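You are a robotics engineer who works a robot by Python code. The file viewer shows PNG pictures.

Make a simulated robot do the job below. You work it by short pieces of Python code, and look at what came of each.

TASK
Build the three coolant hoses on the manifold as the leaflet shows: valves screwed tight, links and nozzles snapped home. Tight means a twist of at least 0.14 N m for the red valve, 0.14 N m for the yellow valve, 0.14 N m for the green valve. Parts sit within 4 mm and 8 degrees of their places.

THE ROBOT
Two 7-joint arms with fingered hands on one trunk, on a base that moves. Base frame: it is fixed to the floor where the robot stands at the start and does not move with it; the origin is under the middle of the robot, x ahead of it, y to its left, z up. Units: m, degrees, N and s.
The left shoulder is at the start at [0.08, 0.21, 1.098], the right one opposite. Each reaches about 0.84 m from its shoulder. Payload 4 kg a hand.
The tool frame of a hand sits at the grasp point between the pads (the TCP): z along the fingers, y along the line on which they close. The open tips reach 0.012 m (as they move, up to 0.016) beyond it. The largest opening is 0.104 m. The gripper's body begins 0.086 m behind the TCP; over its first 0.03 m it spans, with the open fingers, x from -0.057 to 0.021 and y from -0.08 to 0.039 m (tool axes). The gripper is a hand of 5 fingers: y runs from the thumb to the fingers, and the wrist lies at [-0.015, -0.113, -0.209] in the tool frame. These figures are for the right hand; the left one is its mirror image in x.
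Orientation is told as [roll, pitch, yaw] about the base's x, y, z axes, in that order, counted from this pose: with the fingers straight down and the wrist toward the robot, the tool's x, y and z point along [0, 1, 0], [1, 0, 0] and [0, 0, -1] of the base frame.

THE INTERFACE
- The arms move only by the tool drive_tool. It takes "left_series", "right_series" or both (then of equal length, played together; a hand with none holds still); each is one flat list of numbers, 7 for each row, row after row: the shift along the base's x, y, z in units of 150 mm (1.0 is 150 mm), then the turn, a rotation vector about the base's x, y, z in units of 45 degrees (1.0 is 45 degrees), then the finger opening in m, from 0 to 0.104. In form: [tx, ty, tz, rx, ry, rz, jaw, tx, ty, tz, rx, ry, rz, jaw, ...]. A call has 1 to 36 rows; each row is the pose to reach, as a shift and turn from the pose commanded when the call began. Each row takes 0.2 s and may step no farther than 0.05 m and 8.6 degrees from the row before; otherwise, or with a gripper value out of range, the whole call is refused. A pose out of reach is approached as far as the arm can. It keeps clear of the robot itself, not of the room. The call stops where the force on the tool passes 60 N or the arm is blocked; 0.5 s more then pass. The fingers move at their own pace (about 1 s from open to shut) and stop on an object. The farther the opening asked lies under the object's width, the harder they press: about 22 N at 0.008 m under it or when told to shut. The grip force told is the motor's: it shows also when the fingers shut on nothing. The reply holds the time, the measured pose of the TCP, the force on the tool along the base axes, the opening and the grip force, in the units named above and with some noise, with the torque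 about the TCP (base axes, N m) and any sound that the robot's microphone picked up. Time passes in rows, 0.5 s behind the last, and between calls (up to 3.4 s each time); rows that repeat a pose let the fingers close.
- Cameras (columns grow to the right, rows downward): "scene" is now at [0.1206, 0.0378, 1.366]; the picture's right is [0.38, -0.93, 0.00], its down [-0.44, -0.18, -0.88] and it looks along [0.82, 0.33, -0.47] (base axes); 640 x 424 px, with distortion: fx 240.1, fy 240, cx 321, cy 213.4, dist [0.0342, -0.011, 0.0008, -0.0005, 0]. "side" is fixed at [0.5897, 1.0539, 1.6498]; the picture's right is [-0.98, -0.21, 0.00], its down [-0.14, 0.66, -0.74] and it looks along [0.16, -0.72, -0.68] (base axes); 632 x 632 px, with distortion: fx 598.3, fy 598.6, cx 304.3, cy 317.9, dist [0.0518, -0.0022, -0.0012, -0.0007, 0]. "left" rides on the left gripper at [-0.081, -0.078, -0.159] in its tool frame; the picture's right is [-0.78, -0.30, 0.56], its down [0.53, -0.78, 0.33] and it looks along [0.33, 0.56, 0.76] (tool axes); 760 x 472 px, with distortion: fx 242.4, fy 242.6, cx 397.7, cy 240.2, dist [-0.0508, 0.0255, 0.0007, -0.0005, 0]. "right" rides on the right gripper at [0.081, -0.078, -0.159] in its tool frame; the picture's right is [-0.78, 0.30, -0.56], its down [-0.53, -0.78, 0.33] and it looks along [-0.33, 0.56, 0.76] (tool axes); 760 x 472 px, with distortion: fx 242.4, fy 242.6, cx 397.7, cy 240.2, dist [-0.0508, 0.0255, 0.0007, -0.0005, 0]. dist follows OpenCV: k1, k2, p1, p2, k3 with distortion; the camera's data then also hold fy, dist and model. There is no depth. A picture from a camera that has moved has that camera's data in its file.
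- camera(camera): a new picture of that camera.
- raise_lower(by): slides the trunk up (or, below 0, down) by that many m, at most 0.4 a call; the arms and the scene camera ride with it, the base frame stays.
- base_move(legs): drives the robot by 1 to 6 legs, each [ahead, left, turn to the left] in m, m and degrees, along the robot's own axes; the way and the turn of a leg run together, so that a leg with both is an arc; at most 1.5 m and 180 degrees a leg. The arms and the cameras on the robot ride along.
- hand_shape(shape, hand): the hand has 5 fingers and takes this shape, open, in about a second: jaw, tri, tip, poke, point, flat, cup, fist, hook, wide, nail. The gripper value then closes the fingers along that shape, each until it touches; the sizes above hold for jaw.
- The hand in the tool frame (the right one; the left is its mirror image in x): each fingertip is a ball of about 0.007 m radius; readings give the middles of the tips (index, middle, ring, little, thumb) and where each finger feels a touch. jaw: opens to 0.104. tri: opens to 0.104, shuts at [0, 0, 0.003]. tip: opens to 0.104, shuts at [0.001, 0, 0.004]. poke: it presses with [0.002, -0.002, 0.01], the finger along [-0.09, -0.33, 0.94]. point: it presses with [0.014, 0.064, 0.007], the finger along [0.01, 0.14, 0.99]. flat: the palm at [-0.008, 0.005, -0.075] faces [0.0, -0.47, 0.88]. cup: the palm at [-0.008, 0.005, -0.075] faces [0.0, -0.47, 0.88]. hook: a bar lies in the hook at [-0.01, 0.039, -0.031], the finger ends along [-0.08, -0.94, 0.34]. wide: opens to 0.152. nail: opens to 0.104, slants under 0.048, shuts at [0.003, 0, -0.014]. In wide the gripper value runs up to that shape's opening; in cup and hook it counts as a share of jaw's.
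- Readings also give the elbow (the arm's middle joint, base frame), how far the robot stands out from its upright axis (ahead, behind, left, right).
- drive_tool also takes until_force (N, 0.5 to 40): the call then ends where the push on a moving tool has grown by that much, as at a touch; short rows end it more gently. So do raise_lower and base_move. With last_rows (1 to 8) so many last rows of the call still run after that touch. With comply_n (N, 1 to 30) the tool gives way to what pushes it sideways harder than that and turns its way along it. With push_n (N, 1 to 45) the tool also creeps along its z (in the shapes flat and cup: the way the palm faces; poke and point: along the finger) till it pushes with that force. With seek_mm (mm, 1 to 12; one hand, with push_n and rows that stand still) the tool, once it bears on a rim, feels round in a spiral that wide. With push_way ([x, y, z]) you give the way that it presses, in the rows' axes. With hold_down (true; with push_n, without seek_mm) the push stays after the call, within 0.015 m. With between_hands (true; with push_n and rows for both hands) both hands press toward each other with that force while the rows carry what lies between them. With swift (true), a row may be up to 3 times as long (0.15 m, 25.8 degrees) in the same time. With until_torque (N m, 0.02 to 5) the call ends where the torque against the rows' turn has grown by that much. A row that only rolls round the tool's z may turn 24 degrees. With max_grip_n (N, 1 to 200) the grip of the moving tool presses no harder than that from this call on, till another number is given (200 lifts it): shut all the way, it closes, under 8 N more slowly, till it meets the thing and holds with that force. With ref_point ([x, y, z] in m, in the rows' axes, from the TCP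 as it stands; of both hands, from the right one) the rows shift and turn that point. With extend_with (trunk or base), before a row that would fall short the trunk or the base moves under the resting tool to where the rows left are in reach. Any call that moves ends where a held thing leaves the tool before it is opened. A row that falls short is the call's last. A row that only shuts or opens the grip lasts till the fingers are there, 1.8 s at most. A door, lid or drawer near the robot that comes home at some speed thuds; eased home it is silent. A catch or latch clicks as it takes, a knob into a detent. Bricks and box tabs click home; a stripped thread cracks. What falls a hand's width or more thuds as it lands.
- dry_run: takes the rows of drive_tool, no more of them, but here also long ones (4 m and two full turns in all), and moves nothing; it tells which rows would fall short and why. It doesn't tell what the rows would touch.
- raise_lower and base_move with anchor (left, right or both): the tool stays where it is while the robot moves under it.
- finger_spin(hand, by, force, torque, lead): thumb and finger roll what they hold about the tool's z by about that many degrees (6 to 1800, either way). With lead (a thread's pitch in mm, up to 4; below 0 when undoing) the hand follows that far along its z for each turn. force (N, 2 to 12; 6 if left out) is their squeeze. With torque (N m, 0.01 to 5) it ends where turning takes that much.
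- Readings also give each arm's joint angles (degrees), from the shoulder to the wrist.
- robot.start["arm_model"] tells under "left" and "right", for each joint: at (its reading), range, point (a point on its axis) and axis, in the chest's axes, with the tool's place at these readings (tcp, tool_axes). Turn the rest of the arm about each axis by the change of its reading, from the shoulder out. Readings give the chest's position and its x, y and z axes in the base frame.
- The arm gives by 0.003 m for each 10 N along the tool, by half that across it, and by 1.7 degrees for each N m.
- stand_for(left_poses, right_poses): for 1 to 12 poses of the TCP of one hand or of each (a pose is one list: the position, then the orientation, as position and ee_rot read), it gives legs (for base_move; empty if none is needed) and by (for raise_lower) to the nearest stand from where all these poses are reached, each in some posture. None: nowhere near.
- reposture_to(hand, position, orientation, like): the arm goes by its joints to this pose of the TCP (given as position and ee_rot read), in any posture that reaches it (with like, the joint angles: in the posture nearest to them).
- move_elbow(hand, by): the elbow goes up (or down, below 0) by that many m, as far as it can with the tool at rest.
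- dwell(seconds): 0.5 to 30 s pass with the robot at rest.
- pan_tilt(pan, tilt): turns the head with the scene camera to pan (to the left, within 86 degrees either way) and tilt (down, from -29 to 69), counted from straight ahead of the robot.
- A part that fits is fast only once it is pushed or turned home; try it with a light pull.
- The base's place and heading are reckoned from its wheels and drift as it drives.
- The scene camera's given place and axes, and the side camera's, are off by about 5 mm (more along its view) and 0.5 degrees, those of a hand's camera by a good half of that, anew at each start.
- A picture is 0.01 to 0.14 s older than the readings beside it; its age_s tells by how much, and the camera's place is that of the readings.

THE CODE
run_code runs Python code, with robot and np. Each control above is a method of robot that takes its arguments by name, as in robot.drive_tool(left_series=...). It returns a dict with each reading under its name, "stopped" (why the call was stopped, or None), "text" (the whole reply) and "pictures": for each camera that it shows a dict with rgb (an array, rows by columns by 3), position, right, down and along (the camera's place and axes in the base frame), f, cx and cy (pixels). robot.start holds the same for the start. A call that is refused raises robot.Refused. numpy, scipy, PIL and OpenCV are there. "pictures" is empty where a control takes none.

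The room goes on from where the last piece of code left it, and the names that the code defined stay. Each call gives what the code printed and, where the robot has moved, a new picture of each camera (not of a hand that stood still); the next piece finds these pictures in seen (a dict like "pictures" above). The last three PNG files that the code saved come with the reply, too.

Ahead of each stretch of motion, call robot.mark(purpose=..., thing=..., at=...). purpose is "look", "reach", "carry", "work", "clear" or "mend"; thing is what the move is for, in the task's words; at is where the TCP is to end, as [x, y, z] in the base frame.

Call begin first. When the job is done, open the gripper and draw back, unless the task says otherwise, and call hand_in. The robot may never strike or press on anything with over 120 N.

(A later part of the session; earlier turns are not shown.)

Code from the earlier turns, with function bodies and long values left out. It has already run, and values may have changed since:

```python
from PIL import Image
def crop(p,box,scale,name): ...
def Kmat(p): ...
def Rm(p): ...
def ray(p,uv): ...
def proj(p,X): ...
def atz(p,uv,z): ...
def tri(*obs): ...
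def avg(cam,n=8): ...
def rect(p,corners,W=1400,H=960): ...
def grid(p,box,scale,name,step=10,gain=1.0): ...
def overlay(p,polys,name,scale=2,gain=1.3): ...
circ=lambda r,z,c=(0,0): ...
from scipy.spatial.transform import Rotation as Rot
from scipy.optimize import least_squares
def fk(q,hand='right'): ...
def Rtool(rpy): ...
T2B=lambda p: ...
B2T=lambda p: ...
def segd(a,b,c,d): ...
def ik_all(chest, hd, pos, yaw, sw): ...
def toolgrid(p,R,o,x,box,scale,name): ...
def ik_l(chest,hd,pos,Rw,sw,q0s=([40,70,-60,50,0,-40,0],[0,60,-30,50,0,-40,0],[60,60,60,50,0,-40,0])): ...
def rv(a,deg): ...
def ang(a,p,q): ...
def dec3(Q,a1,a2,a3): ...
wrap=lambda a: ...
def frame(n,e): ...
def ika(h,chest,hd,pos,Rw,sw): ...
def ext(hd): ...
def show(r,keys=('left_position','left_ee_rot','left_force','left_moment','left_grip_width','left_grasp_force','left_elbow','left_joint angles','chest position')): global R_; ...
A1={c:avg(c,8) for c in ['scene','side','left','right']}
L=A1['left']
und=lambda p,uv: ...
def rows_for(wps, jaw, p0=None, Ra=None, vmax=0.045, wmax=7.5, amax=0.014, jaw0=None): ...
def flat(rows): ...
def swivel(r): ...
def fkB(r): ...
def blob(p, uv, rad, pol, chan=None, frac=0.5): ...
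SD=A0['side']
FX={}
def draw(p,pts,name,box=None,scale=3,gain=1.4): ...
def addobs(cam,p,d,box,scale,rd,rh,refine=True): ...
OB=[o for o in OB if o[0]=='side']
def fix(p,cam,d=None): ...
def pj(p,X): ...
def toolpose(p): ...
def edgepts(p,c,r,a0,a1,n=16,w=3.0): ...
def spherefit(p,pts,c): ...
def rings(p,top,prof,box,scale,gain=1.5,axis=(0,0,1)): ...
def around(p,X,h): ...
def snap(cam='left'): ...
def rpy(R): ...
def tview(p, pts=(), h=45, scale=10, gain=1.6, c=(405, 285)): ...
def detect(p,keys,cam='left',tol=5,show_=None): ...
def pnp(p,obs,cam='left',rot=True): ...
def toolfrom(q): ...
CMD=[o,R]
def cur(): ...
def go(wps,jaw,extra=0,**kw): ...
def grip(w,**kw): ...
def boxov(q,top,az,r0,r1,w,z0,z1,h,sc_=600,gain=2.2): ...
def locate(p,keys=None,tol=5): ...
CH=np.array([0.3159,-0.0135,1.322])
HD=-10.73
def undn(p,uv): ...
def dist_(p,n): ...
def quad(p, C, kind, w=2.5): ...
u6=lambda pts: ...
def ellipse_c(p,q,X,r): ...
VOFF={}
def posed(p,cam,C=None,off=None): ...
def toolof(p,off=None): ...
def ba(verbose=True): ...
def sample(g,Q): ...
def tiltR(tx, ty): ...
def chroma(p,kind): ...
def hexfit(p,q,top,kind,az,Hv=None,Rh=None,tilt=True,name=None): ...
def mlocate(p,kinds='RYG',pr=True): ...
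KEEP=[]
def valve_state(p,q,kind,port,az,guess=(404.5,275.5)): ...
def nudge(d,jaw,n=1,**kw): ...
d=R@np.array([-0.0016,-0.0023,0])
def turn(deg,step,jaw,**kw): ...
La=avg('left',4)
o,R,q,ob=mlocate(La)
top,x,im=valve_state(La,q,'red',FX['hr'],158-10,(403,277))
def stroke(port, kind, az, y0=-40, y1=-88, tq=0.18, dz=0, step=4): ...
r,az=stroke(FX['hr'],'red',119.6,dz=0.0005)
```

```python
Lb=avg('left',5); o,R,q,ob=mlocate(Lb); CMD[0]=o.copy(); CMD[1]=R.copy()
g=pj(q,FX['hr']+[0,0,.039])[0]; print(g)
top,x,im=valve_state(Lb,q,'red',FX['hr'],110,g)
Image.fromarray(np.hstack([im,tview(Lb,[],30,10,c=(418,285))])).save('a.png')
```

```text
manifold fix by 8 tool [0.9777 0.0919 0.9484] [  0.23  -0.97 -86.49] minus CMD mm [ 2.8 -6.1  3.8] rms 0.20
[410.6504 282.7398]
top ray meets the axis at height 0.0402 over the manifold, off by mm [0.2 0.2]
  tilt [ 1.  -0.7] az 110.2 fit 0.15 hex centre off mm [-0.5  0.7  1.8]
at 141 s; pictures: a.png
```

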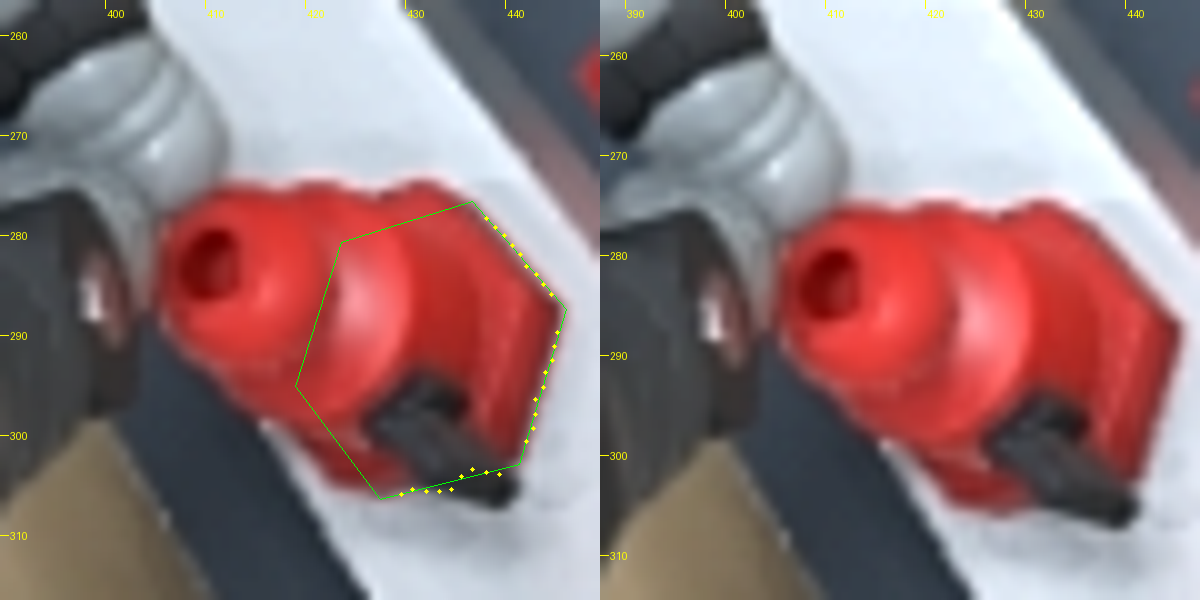

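```python
H=FX['hr']; az=110.2
for yaw in (-36,-30,-25):
    for sw in (85,95,110):
        x_=ika('left',CH,HD,H+[0,0,0.0223],Rtool([0,0,yaw]),sw); print(yaw,sw,x_['q'].round(),round(x_['cl'],3))
wp=[(o+[0,0,0.004],(0,0,-84)),((H[0]+.0008,H[1]+.0005,0.955),(0,0,-32)),((H[0]+.0008,H[1]+.0005,0.9272),(0,0,-29))]
rows=rows_for(wp,0.04); print(robot.dry_run(left_series=flat(rows))['text'])
```

```text
-36 85 [  42.   73. -106.   61.   86.  -32.   -6.] 0.083
-36 95 [ 44.  68. -97.  61.  79. -37.  -7.] 0.078
-36 110 [ 44.  61. -85.  61.  68. -44. -10.] 0.067
-30 85 [  43.   73. -106.   63.   76.  -32.    9.] 0.076
-30 95 [ 44.  68. -98.  63.  70. -37.   7.] 0.07
-30 110 [ 44.  61. -85.  63.  61. -44.   2.] 0.06
-25 85 [  42.   73. -107.   65.   68.  -33.   22.] 0.07
-25 95 [ 44.  68. -99.  65.  62. -38.  18.] 0.064
-25 110 [ 44.  60. -86.  65.  55. -45.  11.] 0.053
every row is in reach
left fingertips at the last pose, as now bent (base frame): [[0.976, 0.096, 0.923], [0.974, 0.109, 0.98], [0.98, 0.125, 0.987], [0.985, 0.136, 0.993], [0.976, 0.106, 0.928]]
at 141 s; pictures: scene, side
```

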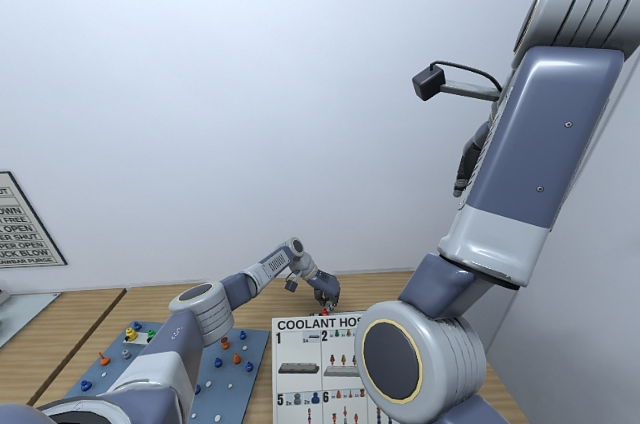

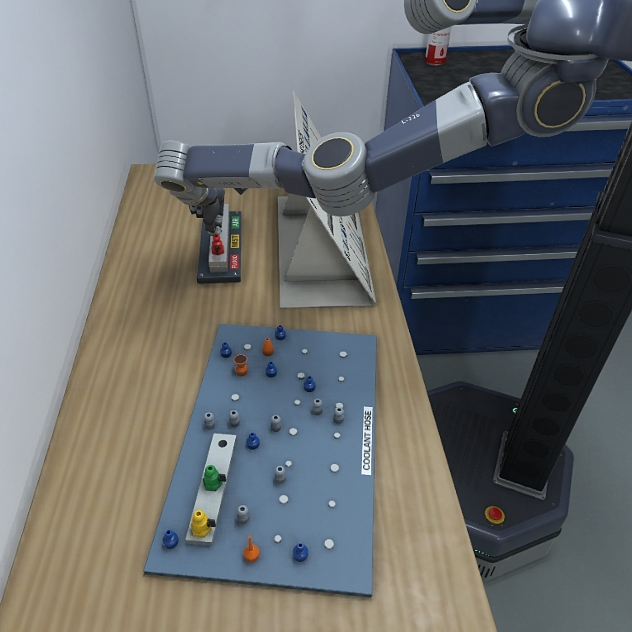

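```python
qL=posed(L,'left'); qS=fix(SD,'side'); qC=fix(A1['scene'],'scene')
print(tri((qL,(503,287)),(qS,(300,190)),(qC,(272,318))),tri((qL,(674,59)),(qS,(293.5,91.5))))
LE=(tri((qL,(503,287)),(qS,(300,190)),(qC,(272,318)))[0],tri((qL,(674,59)),(qS,(293.5,91.5)))[0])
robot.mark(purpose='mend',thing='red valve',at=[H[0],H[1],0.9272])
r=nudge([0,0,0.004],0.038)
r=go([((H[0]+.0008,H[1]+.0005,0.953),(0,0,-50)),((H[0]+.0008,H[1]+.0005,0.950),(0,0,-30)),((H[0]+.0008,H[1]+.0005,0.9275),(0,0,-29))],0.04,vmax=0.03,wmax=8)
Lb=avg('left',4); o,R,q,ob=mlocate(Lb); print('axis in tool',R.T@(H+[0,0,0.019]-o)); Image.fromarray(tview(Lb)).save('a.png')
```

```text
(array([0.7768, 0.1833, 1.1251]), [0.0028, 0.0014, 0.0019]) (array([ 0.884 , -0.225 ,  1.1219]), [0.0008, 0.0008])
t 142.3 stopped: None | position=[0.9769, 0.0933, 0.9516] ee_rot=[0.0, -0.7, -86.2] force=[-1.4, -0.2, 0.2] moment=[-0.02, -0.02, -0.01] grip_width=0.0383 grasp_force=0.1 elbow=[0.6938, 0.278, 1.2145] joint angles=[28.1, 70.3, -77.5, 27.4, 108.3, -72.1, -86.6] chest position=[0.3157, -0.015, 1.3216]
    ["left joints allow a turn about the tool's z of: [10.0, -180.0]"]
10 rows t 145.3 stopped: None | position=[0.9741, 0.1004, 0.9266] ee_rot=[-0.1, 0.6, -28.7] force=[-0.4, -0.6, 0.5] moment=[0.02, -0.03, -0.02] grip_width=0.0398 grasp_force=0.0 elbow=[0.6565, 0.3479, 1.2236] joint angles=[44.3, 69.7, -99.9, 64.7, 68.6, -36.6, 10.6] chest position=[0.3175, -0.0143, 1.3221]
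    ["left joints allow a turn about the tool's z of: [60.0, -120.0]"]
    swivel 92 d 0.488 forearm-leaflet 0.066
manifold fix by 12 tool [0.9741 0.0985 0.926 ] [ -0.01   0.59 -28.78] minus CMD mm [-0.8  0.3 -1.5] rms 0.36
axis in tool [-0.0007  0.0004  0.0021]
at 145 s; pictures: scene, left, side, a.png
```

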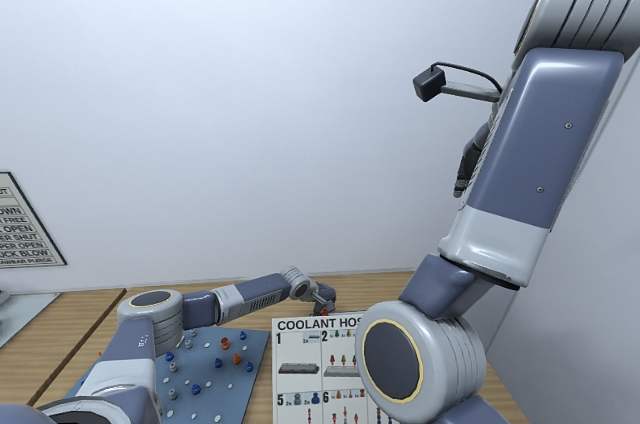

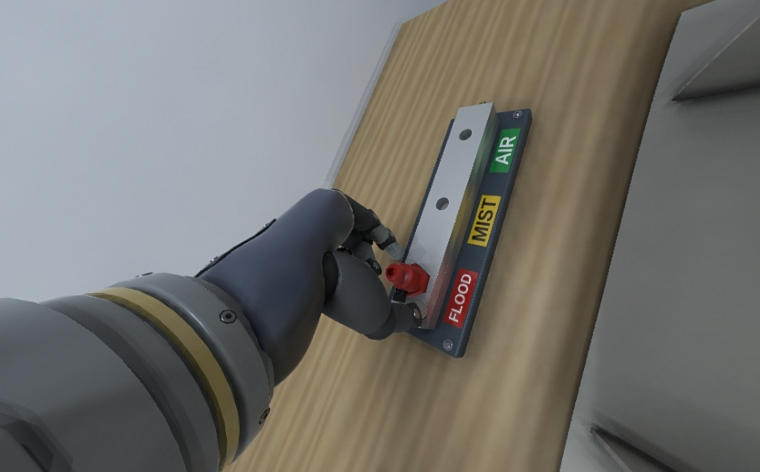

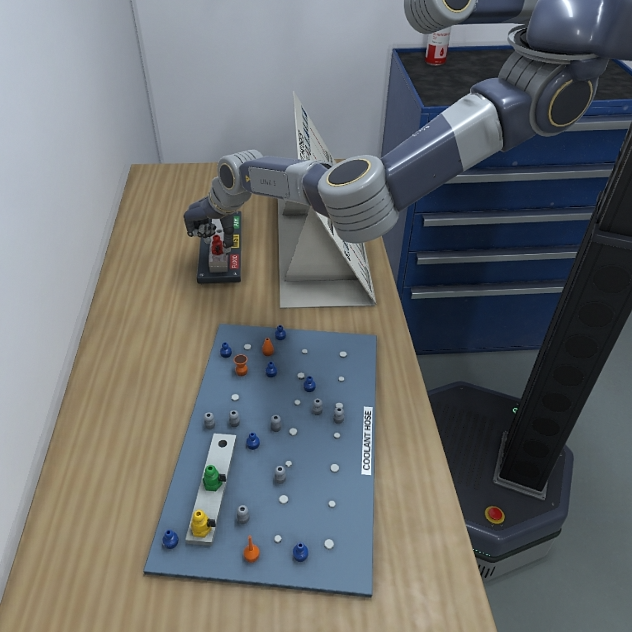

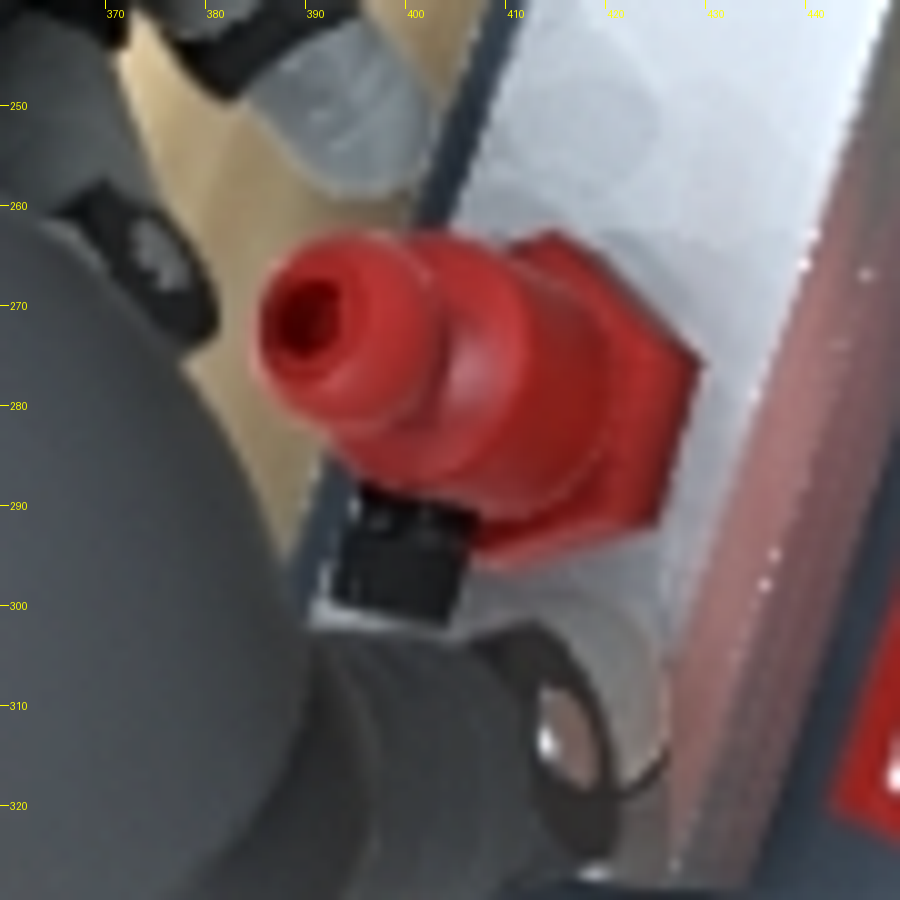

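```python
CMD[0]=o.copy(); CMD[1]=R.copy()
robot.mark(purpose='work',thing='red valve',at=list(o))
r=grip(0.0,max_grip_n=200)
r=turn(-40,2.5,0.0,until_torque=0.18)
def vs(port,kind,az):
    p=avg('left',3); o,R,q,ob=mlocate(p); g=pj(q,port+[0,0,.0397])[0]
    top,x,im=valve_state(p,q,kind,port,az,g); print('top in tool',R.T@(top-o)); Image.fromarray(im).save('a.png'); return o,R,top,x[2]
o,R,top,az=vs(H,'red',110-max(0,-29-r['left_ee_rot'][2]-12))
```

```text
t 147.2 stopped: None | position=[0.9746, 0.1005, 0.9266] ee_rot=[-0.1, 0.4, -28.5] force=[3.4, 0.6, 1.5] moment=[-0.04, -0.07, 0.06] grip_width=0.0141 grasp_force=9.3 elbow=[0.6565, 0.3479, 1.2236] joint angles=[44.4, 69.6, -99.9, 64.8, 68.5, -36.5, 10.6] chest position=[0.3177, -0.0145, 1.3221]
    ['left_touch: [[-0.0001, 0.0113, 0.0049], -, -, -, [-0.0002, -0.0107, 0.0028]]', "left joints allow a turn about the tool's z of: [60.0, -120.0]"]
    [-0.0008, 0.0144, 0.0043] [-0.001, -0.015, 0.0033]
t 150.8 stopped: stopped in row 10 (left hand): the torque grew by the amount asked; the commanded pose is now the measured one | position=[0.9738, 0.1003, 0.9269] ee_rot=[-0.3, 0.1, -51.3] force=[-0.1, -0.4, 0.7] moment=[0.01, -0.03, 0.21] grip_width=0.013 grasp_force=22.0 elbow=[0.6542, 0.3369, 1.2059] joint angles=[42.4, 66.8, -91.0, 53.9, 94.1, -44.2, -38.6] chest position=[0.3172, -0.0142, 1.3223]
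    ['left_touch: [[-0.0004, 0.0116, 0.0041], -, -, -, [-0.0024, -0.0113, 0.0032]]', "left joints allow a turn about the tool's z of: [40.0, -10.0]", 'stopped in row 10 (left hand): the torque grew by the amount asked; the commanded pose is now the measured one']
    [-0.0006, 0.0137, 0.0033] [-0.0039, -0.0153, 0.003] swivel 100 d 0.519 forearm-leaflet 0.087
manifold fix by 8 tool [0.9746 0.0991 0.9266] [ -0.06   0.19 -51.5 ] minus CMD mm [0.6 0.6 0.6] rms 0.27
top ray meets the axis at height 0.0404 over the manifold, off by mm [0.1 0.5]
  tilt [1.8 0.3] az 101.4 fit 0.07 hex centre off mm [-1.1  0.3  2.1]
top in tool [-0.001   0.0004 -0.0188]
at 151 s; pictures: scene, left, side, a.png
```

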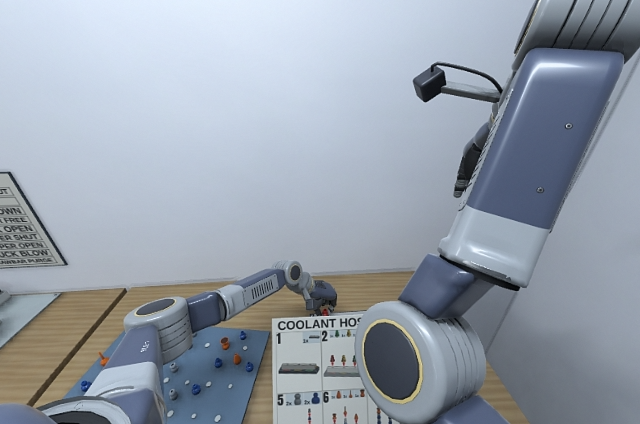

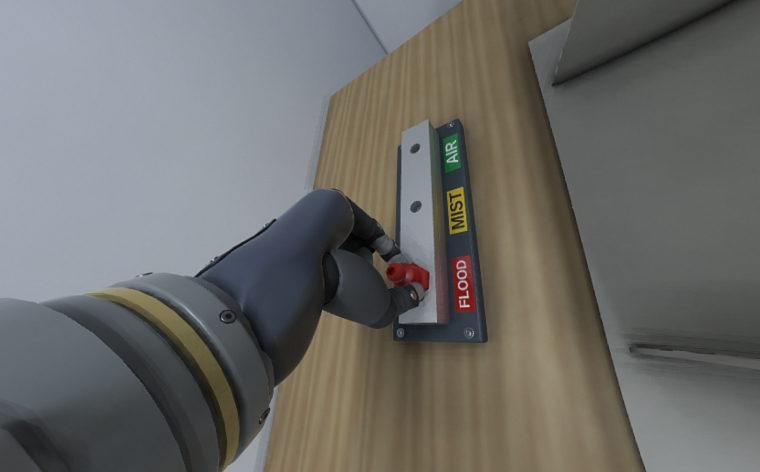

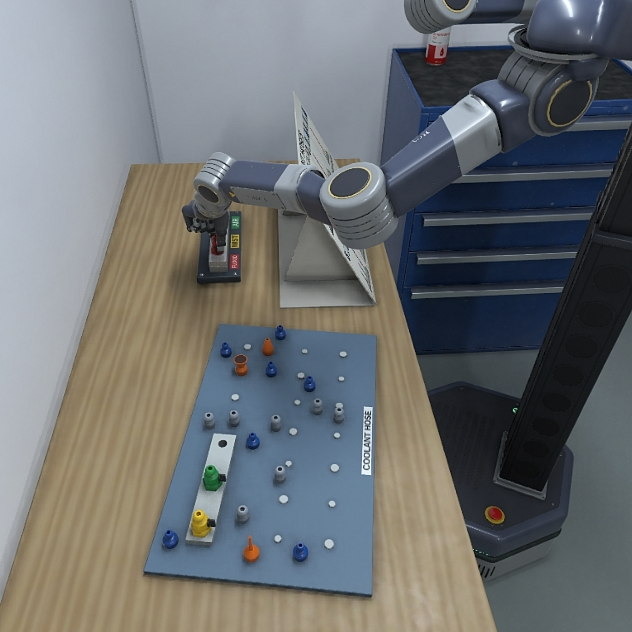

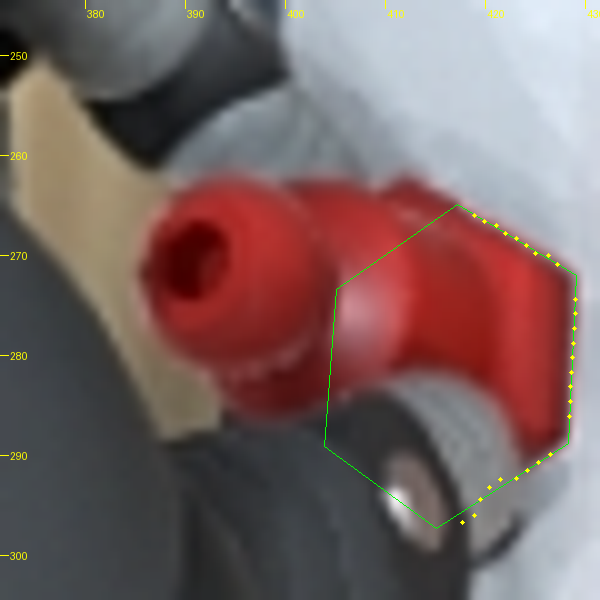

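```python
FX['vr']=np.r_[H[:2],H[2]+0.040]
CMD[0]=o.copy(); CMD[1]=R.copy()
def tcp_for(top,yaw,zt,xy=(-0.001,-0.0004)):
    # TCP that puts a part's top centre at (xy, zt) of the tool frame
    return np.array(top)-Rtool([0,0,yaw])@np.array([xy[0],xy[1],zt])
def chain(segs,**kw):
    # several stretches in one call; each is (waypoints or None, jaw, options)
    p0,Ra=cur(); rows=[]; pa,Rb=p0.copy(),Ra.copy(); last=[0]*6
    for wps,jaw,opt in segs:
        if wps is None: rows+=[last+[jaw]]*opt.get('n',1); continue
        rr=rows_for(wps,jaw,pa,Rb,**opt)
        for x in rr:
            pos=pa+np.array(x[:3])*0.15; Rx=Rot.from_rotvec(np.array(x[3:6])*45,degrees=True).as_matrix()@Rb
            last=list((pos-p0)/0.15)+list(Rot.from_matrix(Rx@Ra.T).as_rotvec(degrees=True)/45); rows.append(last+[jaw])
        pa=np.array(wps[-1][0],float); Rb=Rtool(wps[-1][1])
    r=robot.drive_tool(left_series=flat(rows),**kw); print(len(rows),'rows',end=' '); show(r); print('   ',swivel(r),r['left_fingertips'][0],r['left_fingertips'][4])
    CMD[0],CMD[1]=pa,Rb
    if r['stopped'] or np.linalg.norm(CMD[0]-r['left_position'])>0.005:
        CMD[0]=np.array(r['left_position']); CMD[1]=Rtool(r['left_ee_rot']); print('    CMD reset to the reading')
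    return r
robot.mark(purpose='clear',thing='red valve',at=[o[0],o[1],0.965])
r=chain([(None,0.038,{}),([((o[0],o[1],0.962),(0,0,-51.5))],0.038,dict(vmax=0.025))])
T=tcp_for(FX['yellow'],60,-0.001)
robot.mark(purpose='reach',thing='yellow valve',at=list(T))
r=chain([([((0.965,0.14,0.995),(0,0,-45)),((0.89,0.42,1.02),(0,0,10)),((T[0],T[1],0.965),(0,0,60)),(T,(0,0,60))],0.036,{})])
GONE={'red','vr'}
def locate(p,keys=None,tol=5):
    keys=keys or [k for k in FX if k not in GONE and (k[0] in 'dbg' and k[1].isdigit() or k in('green','yellow'))]
    ob=detect(p,keys,tol=tol)
    for it in range(2):
        X=np.array([FX[k] for k in ob]); U=np.array(list(ob.values()))
        s=least_squares(lambda x:np.r_[(pj(posed(p,'left',None,x),X)-U).ravel()/.2,x/([.001]*3+[.002]*3)],np.zeros(6),loss='soft_l1',x_scale=.001)
        e=dict(zip(ob,np.linalg.norm(s.fun[:-6].reshape(-1,2),axis=1)*.2)); bad={k:round(float(v),1) for k,v in e.items() if v>0.9}
        if it==0: bad0=bad
        if not bad or len(ob)-len(bad)<3: break
        ob={k:v for k,v in ob.items() if k not in bad}
    VOFF[id(p)]=s.x; KEEP.append(p); o,R=toolof(p)
    print('tray fix by',len(ob),'bad',bad0,'tool',o,rpy(R).round(2),'minus CMD mm',((o-CMD[0])*1000).round(1),'rms %.2f'%np.sqrt(np.mean(np.square(list(e.values())))))
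    return o,R,posed(p,'left'),ob
Lp=avg('left',4); o,R,q,ob=locate(Lp); print('top in tool',R.T@(FX['yellow']-o),'yellow' in ob)
Image.fromarray(tview(Lp,[])).save('a.png')
```

```text
4 rows t 153.5 stopped: None | position=[0.9745, 0.1011, 0.9608] ee_rot=[-0.1, 0.1, -51.8] force=[-0.6, -0.1, 1.0] moment=[0.0, -0.04, 0.02] grip_width=0.0388 grasp_force=0.0 elbow=[0.655, 0.3467, 1.2192] joint angles=[43.9, 69.9, -89.7, 57.9, 93.3, -47.5, -35.2] chest position=[0.3174, -0.0143, 1.3223]
    ["left joints allow a turn about the tool's z of: [50.0, -150.0]"]
    swivel 100 d 0.508 forearm-leaflet 0.104 [0.0002, 0.0266, 0.0041] [-0.0005, -0.0283, 0.0029]
20 rows t 157.8 stopped: None | position=[0.802, 0.685, 0.9168] ee_rot=[0.2, 0.2, 59.6] force=[0.2, -0.1, 0.2] moment=[0.02, -0.03, 0.02] grip_width=0.0372 grasp_force=0.1 elbow=[0.4793, 0.4555, 1.2256] joint angles=[86.7, 71.0, -98.3, 40.7, 57.9, -39.3, 42.2] chest position=[0.3158, -0.0135, 1.3222]
    ["left joints allow a turn about the tool's z of: [10.0, -50.0]"]
    swivel 90 d 0.552 forearm-leaflet 0.386 [0.0004, 0.0253, 0.0041] [0.0001, -0.0266, 0.0032]
tray fix by 7 bad {} tool [0.8022 0.6849 0.9176] [ 0.16  0.25 59.66] minus CMD mm [-0.8  1.9 -0.5] rms 0.24
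top in tool [-0.0026 -0.0016 -0.0015] True
at 158 s; pictures: scene, left, side, a.png
```

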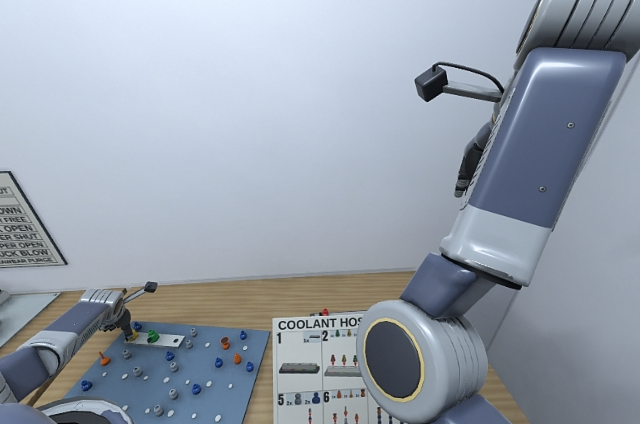

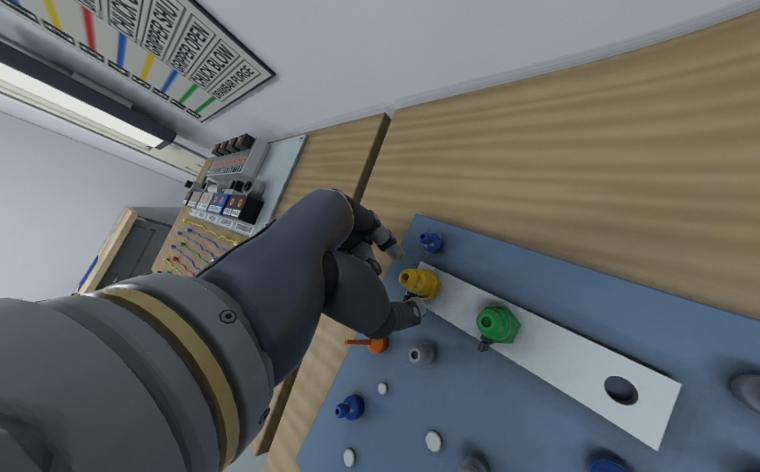

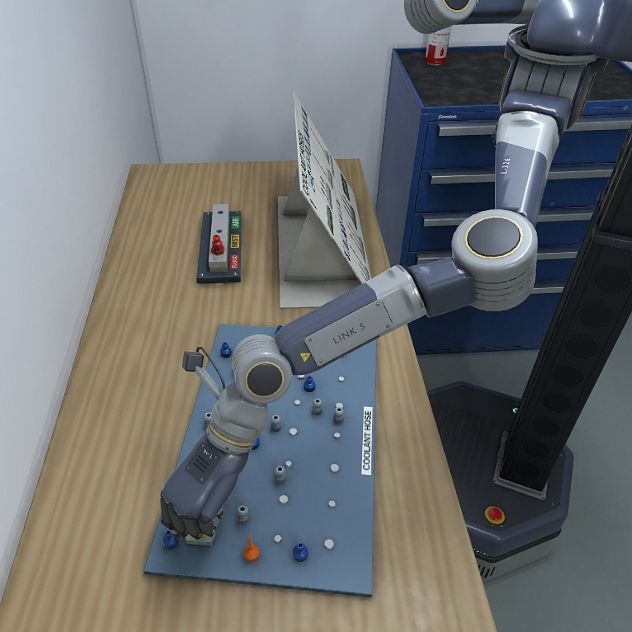

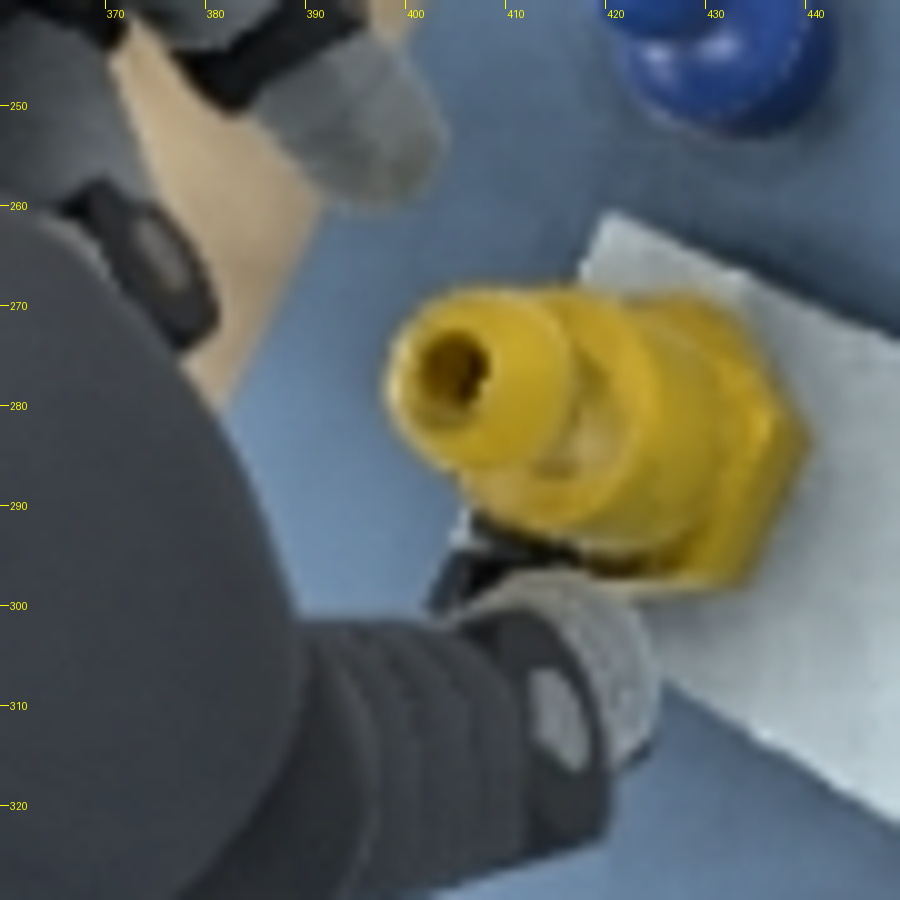

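```python
for k,v in ob.items(): OB.append(('left',Lp,k,v))
CMD[0]=o.copy(); CMD[1]=R.copy(); T=tcp_for(FX['yellow'],60,-0.001)
r=chain([([(T,(0,0,60))],0.026,{}),(None,0.0,{})],max_grip_n=7)
assert 0.0095<r['left_grip_width']<0.0165 and abs(r['left_fingertips'][4][1]+r['left_fingertips'][0][1])<0.005
GONE.add('yellow'); H=FX['hy']; T2=tcp_for(H+[0,0,0.057],-56,-0.001,(-0.0017,0))
robot.mark(purpose='carry',thing='yellow valve',at=list(H+[0,0,0.043]))
r=chain([([(T+[0,0,0.02],(0,0,60)),(T+[0.005,-0.02,0.075],(0,0,55)),((0.89,0.40,1.03),(0,0,5)),((0.968,0.12,1.025),(0,0,-50)),((T2[0],T2[1],0.995),(0,0,-56)),(T2,(0,0,-56))],0.0,dict(amax=0.01))])
def inhand_valve(kind,port,az):
    p=avg('left',4); o,R,q,ob=mlocate(p); tp=blob(p,(403.8,275.8),6,-1,'max')[0]; top=atz(q,tp,o[2]+0.001)
    x,e,im=hexfit(p,q,top,kind,az,Hv=0.0384,Rh=0.0143); stub=top-tiltR(*x[:2])[:,2]*0.046
    print('top px',tp,'in tool',R.T@(top-o),'tilt',np.degrees(x[:2]).round(1),'az %.1f fit %.2f'%(x[2],e),'stub-port mm',((stub-port)*1000).round(1)); Image.fromarray(im).save('a.png')
    return o,R,top,stub
o,R,top,stub=inhand_valve('yellow',H,187-116)
```

```text
2 rows t 159.5 stopped: None | position=[0.8026, 0.6831, 0.9179] ee_rot=[-0.3, -0.2, 60.2] force=[0.4, 0.5, 0.2] moment=[-0.02, 0.0, -0.02] grip_width=0.0127 grasp_force=6.8 elbow=[0.4774, 0.4562, 1.229] joint angles=[87.0, 71.0, -98.5, 41.6, 56.9, -39.4, 44.0] chest position=[0.3157, -0.0135, 1.3222]
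    ['left_touch: [[-0.001, 0.007, 0.0039], -, -, -, [-0.0014, -0.0083, 0.0033]]', "left joints allow a turn about the tool's z of: [10.0, -50.0]"]
    swivel 88 d 0.549 forearm-leaflet 0.385 [-0.0009, 0.0119, 0.0043] [-0.0005, -0.0142, 0.0027]
24 rows t 164.8 stopped: None | position=[0.9961, 0.0251, 0.96] ee_rot=[0.0, -0.3, -55.8] force=[-0.7, 0.7, -0.7] moment=[-0.02, -0.04, -0.02] grip_width=0.0122 grasp_force=6.6 elbow=[0.6923, 0.2872, 1.226] joint angles=[30.1, 71.0, -88.0, 47.1, 96.8, -46.5, -37.8] chest position=[0.3174, -0.0168, 1.3238]
    ['left_touch: [[0.0002, 0.0071, 0.0036], -, -, -, [-0.002, -0.0077, 0.0033]]', "left joints allow a turn about the tool's z of: [30.0, -130.0]"]
    swivel 99 d 0.537 forearm-leaflet 0.086 [-0.0006, 0.0107, 0.0039] [-0.0007, -0.014, 0.0024]
manifold fix by 8 tool [0.9972 0.0242 0.9614] [  0.1   -0.32 -55.92] minus CMD mm [ 0.6 -2.1  0.3] rms 0.18
top px [402.3955 275.7575] in tool [-0.001   0.0005 -0.001 ] tilt [ 2. -1.] az 76.0 fit 0.12 stub-port mm [-0.2 -1.4 11.4]
at 165 s; pictures: scene, left, side, a.png
```

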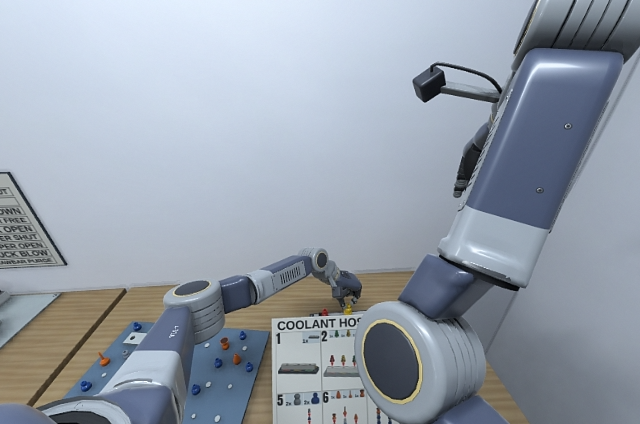

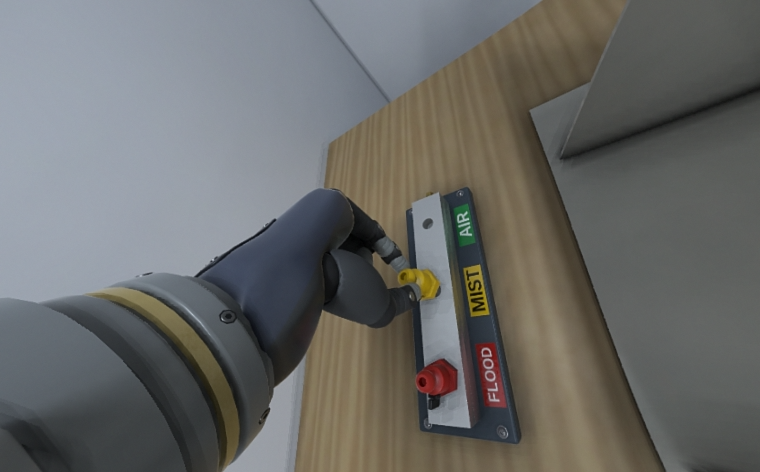

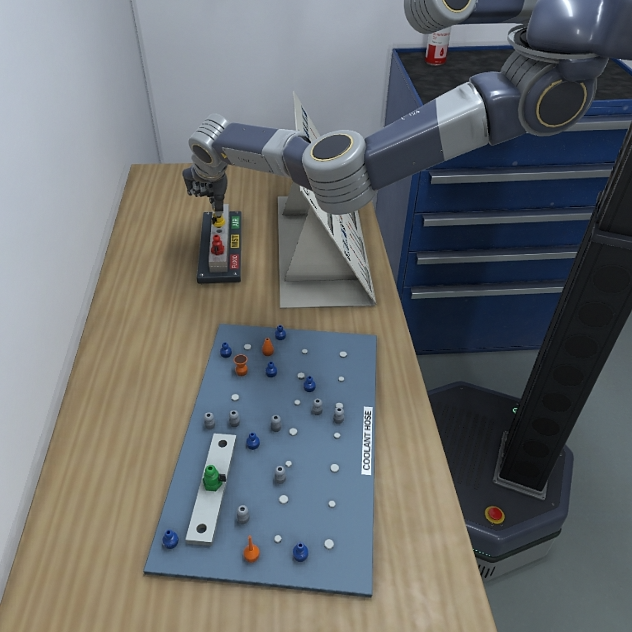

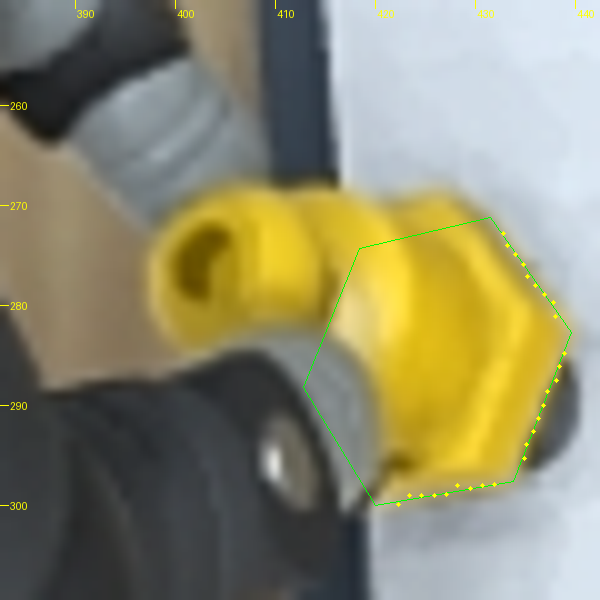

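```python
CMD[0]=o.copy(); CMD[1]=R.copy(); p=o+[-0.0007,0.0014,0]
r=chain([([((p[0],p[1],0.955),(0,0,-56))],0.0,dict(vmax=0.004,amax=0.006)),([((p[0],p[1],0.943),(0,0,-56))],0.0,dict(vmax=0.002,amax=0.004))],until_force=2.0)
o,R,top,az=vs(H+[0,0,0.004],'yellow',76)
```

```text
9 rows t 167.1 stopped: stopped in row 9 (left hand): the force on the tool changed by as much as was asked; the commanded pose now lies on the row's line, as far along as the tool got | position=[0.9959, 0.0279, 0.9469] ee_rot=[-0.4, 0.2, -55.8] force=[0.4, -0.4, -0.4] moment=[-0.07, -0.01, 0.0] grip_width=0.0123 grasp_force=6.7 elbow=[0.6876, 0.2822, 1.2186] joint angles=[29.2, 69.6, -87.3, 44.8, 96.8, -46.5, -39.5] chest position=[0.3172, -0.0167, 1.3238]
    ['left_touch: [[-0.0004, 0.0076, 0.0036], -, -, -, [0.0001, -0.0089, 0.0021]]', "left joints allow a turn about the tool's z of: [30.0, -20.0]", "stopped in row 9 (left hand): the force on the tool changed by as much as was asked; the commanded pose now lies on the row's line, as far along as the tool got"]
    swivel 100 d 0.543 forearm-leaflet 0.077 [-0.0011, 0.0125, 0.0041] [-0.0018, -0.0143, 0.0022]
    CMD reset to the reading
manifold fix by 12 tool [0.9964 0.0261 0.9468] [ -0.31   0.27 -55.94] minus CMD mm [ 0.5 -1.8 -0.1] rms 0.30
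top ray meets the axis at height 0.0403 over the manifold, off by mm [-0.  -0.1]
  tilt [ 1.4 -0. ] az 75.4 fit 0.32 hex centre off mm [-0.9 -0.   2. ]
top in tool [-0.0015 -0.0001 -0.0026]
at 167 s; pictures: scene, left, side, a.png
```

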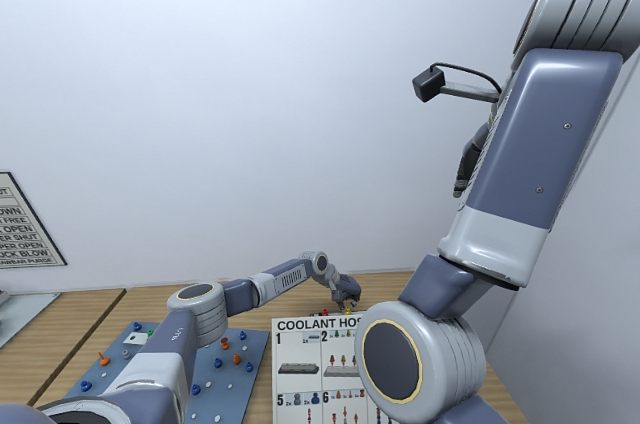

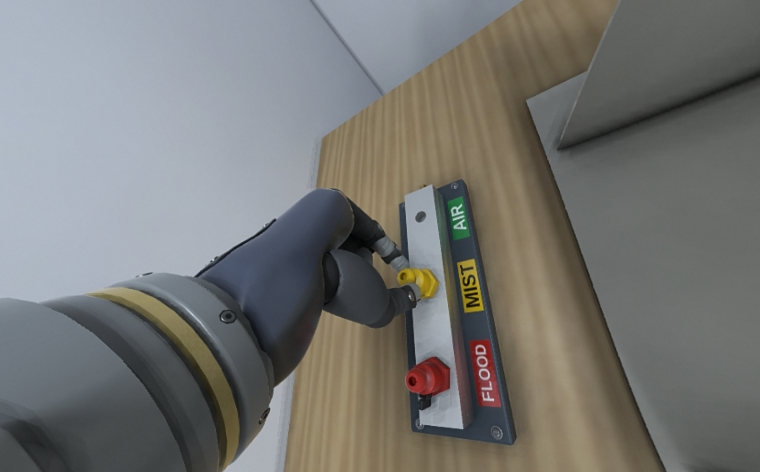

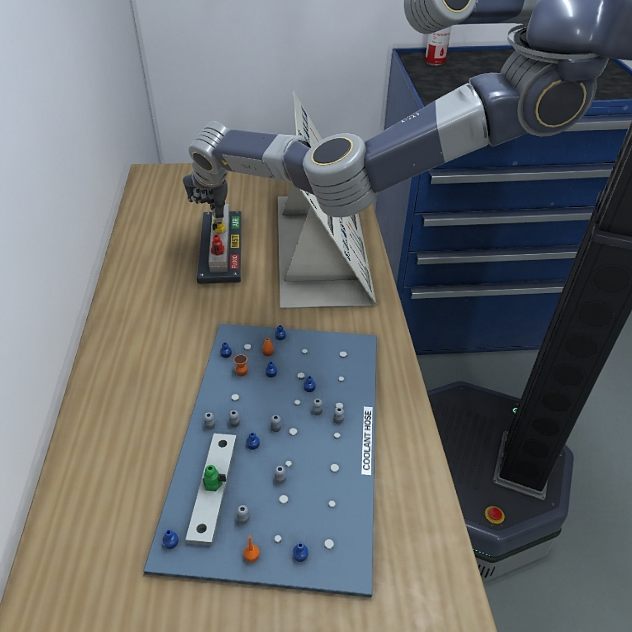

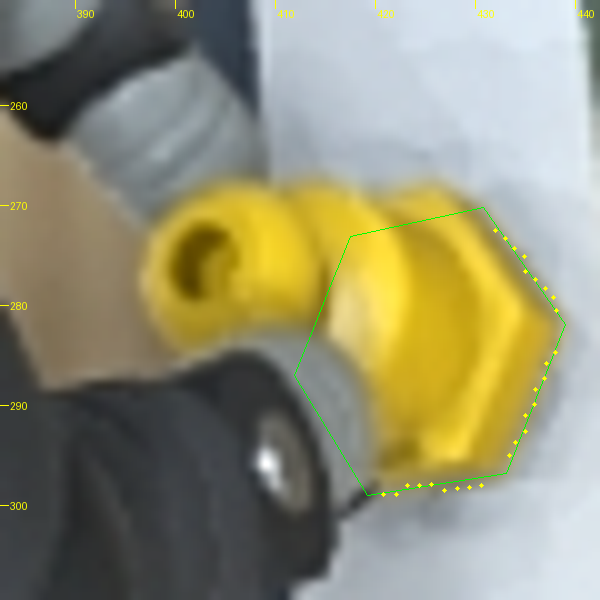

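```python
for k in ('hy','hg'):
    for yaw in (-36,-48,-60,-72):
        print(k,yaw,[(sw,x_ and round(float(x_['cl']),3),x_ and round(float(x_['d']),3)) for sw in (70,85,100) for x_ in [ika('left',CH,HD,FX[k]+[0,0,0.0223],Rtool([0,0,yaw]),sw)]])
CMD[0]=o.copy(); CMD[1]=R.copy()
robot.mark(purpose='work',thing='yellow valve',at=list(H+[0,0,0.039]))
r=grip(0.0,max_grip_n=11)
r=robot.finger_spin(hand='left',by=660,force=10,lead=1.5); show(r); print(r['left_fingertips'],swivel(r))
o,R,top,az=vs(H,'yellow',75.4-660+720)
Image.fromarray(tview(KEEP[-1],[])).save('b.png')
```

```text
hy -36 [(70, 0.084, 0.522), (85, 0.07, 0.522), (100, 0.052, 0.522)]
hy -48 [(70, 0.091, 0.537), (85, 0.076, 0.537), (100, 0.059, 0.537)]
hy -60 [(70, 0.095, 0.555), (85, 0.081, 0.555), (100, 0.066, 0.555)]
hy -72 [(70, 0.096, 0.576), (85, 0.083, 0.576), (100, 0.07, 0.576)]
hg -36 [(70, 0.081, 0.557), (85, 0.07, 0.557), (100, 0.055, 0.557)]
hg -48 [(70, 0.086, 0.569), (85, 0.074, 0.569), (100, 0.06, 0.569)]
hg -60 [(70, 0.085, 0.586), (85, 0.076, 0.586), (100, 0.066, 0.586)]
hg -72 [(70, None, None), (85, None, None), (100, None, None)]
t 167.8 stopped: None | position=[0.9957, 0.028, 0.947] ee_rot=[-0.3, 0.3, -55.7] force=[1.1, -0.2, 1.1] moment=[0.0, 0.03, 0.04] grip_width=0.0103 grasp_force=10.6 elbow=[0.6876, 0.2822, 1.2186] joint angles=[29.2, 69.6, -87.4, 44.8, 96.8, -46.5, -39.5] chest position=[0.317, -0.0167, 1.3238]
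    ['left_touch: [[-0.001, 0.0069, 0.0042], -, -, -, [-0.0008, -0.0078, 0.0033]]', "left joints allow a turn about the tool's z of: [30.0, -20.0]"]
    [-0.0011, 0.0125, 0.0041] [0.0007, -0.0129, 0.0023]
t 205.7 stopped: None | position=[0.9958, 0.0284, 0.9468] ee_rot=[-0.4, 0.2, -56.0] force=[-0.2, -0.5, 0.5] moment=[0.02, 0.0, 0.0] grip_width=0.0224 grasp_force=0.0 elbow=[0.6906, 0.2832, 1.2171] joint angles=[29.1, 69.5, -87.2, 44.7, 96.7, -46.5, -39.6] chest position=[0.3172, -0.0165, 1.3238]
    ['fingers rolled: 665.0', 'strokes: 19']
[[-0.0021, 0.0161, 0.0033], [0.009, -0.0029, -0.0519], [0.0251, -0.0068, -0.0585], [0.0369, -0.0071, -0.0646], [-0.0001, -0.0168, 0.0019]] swivel 101 d 0.543 forearm-leaflet 0.077
manifold fix by 12 tool [0.9964 0.0268 0.9465] [ -0.29   0.33 -55.93] minus CMD mm [ 0.   0.7 -0.3] rms 0.32
top ray meets the axis at height 0.0406 over the manifold, off by mm [-0. -0.]
  tilt [1.8 0.1] az 146.4 fit 0.15 hex centre off mm [-1.2 -0.1  2.2]
top in tool [-0.0018  0.0005  0.0008]
at 206 s; pictures: scene, left, side, a.png, b.png
```

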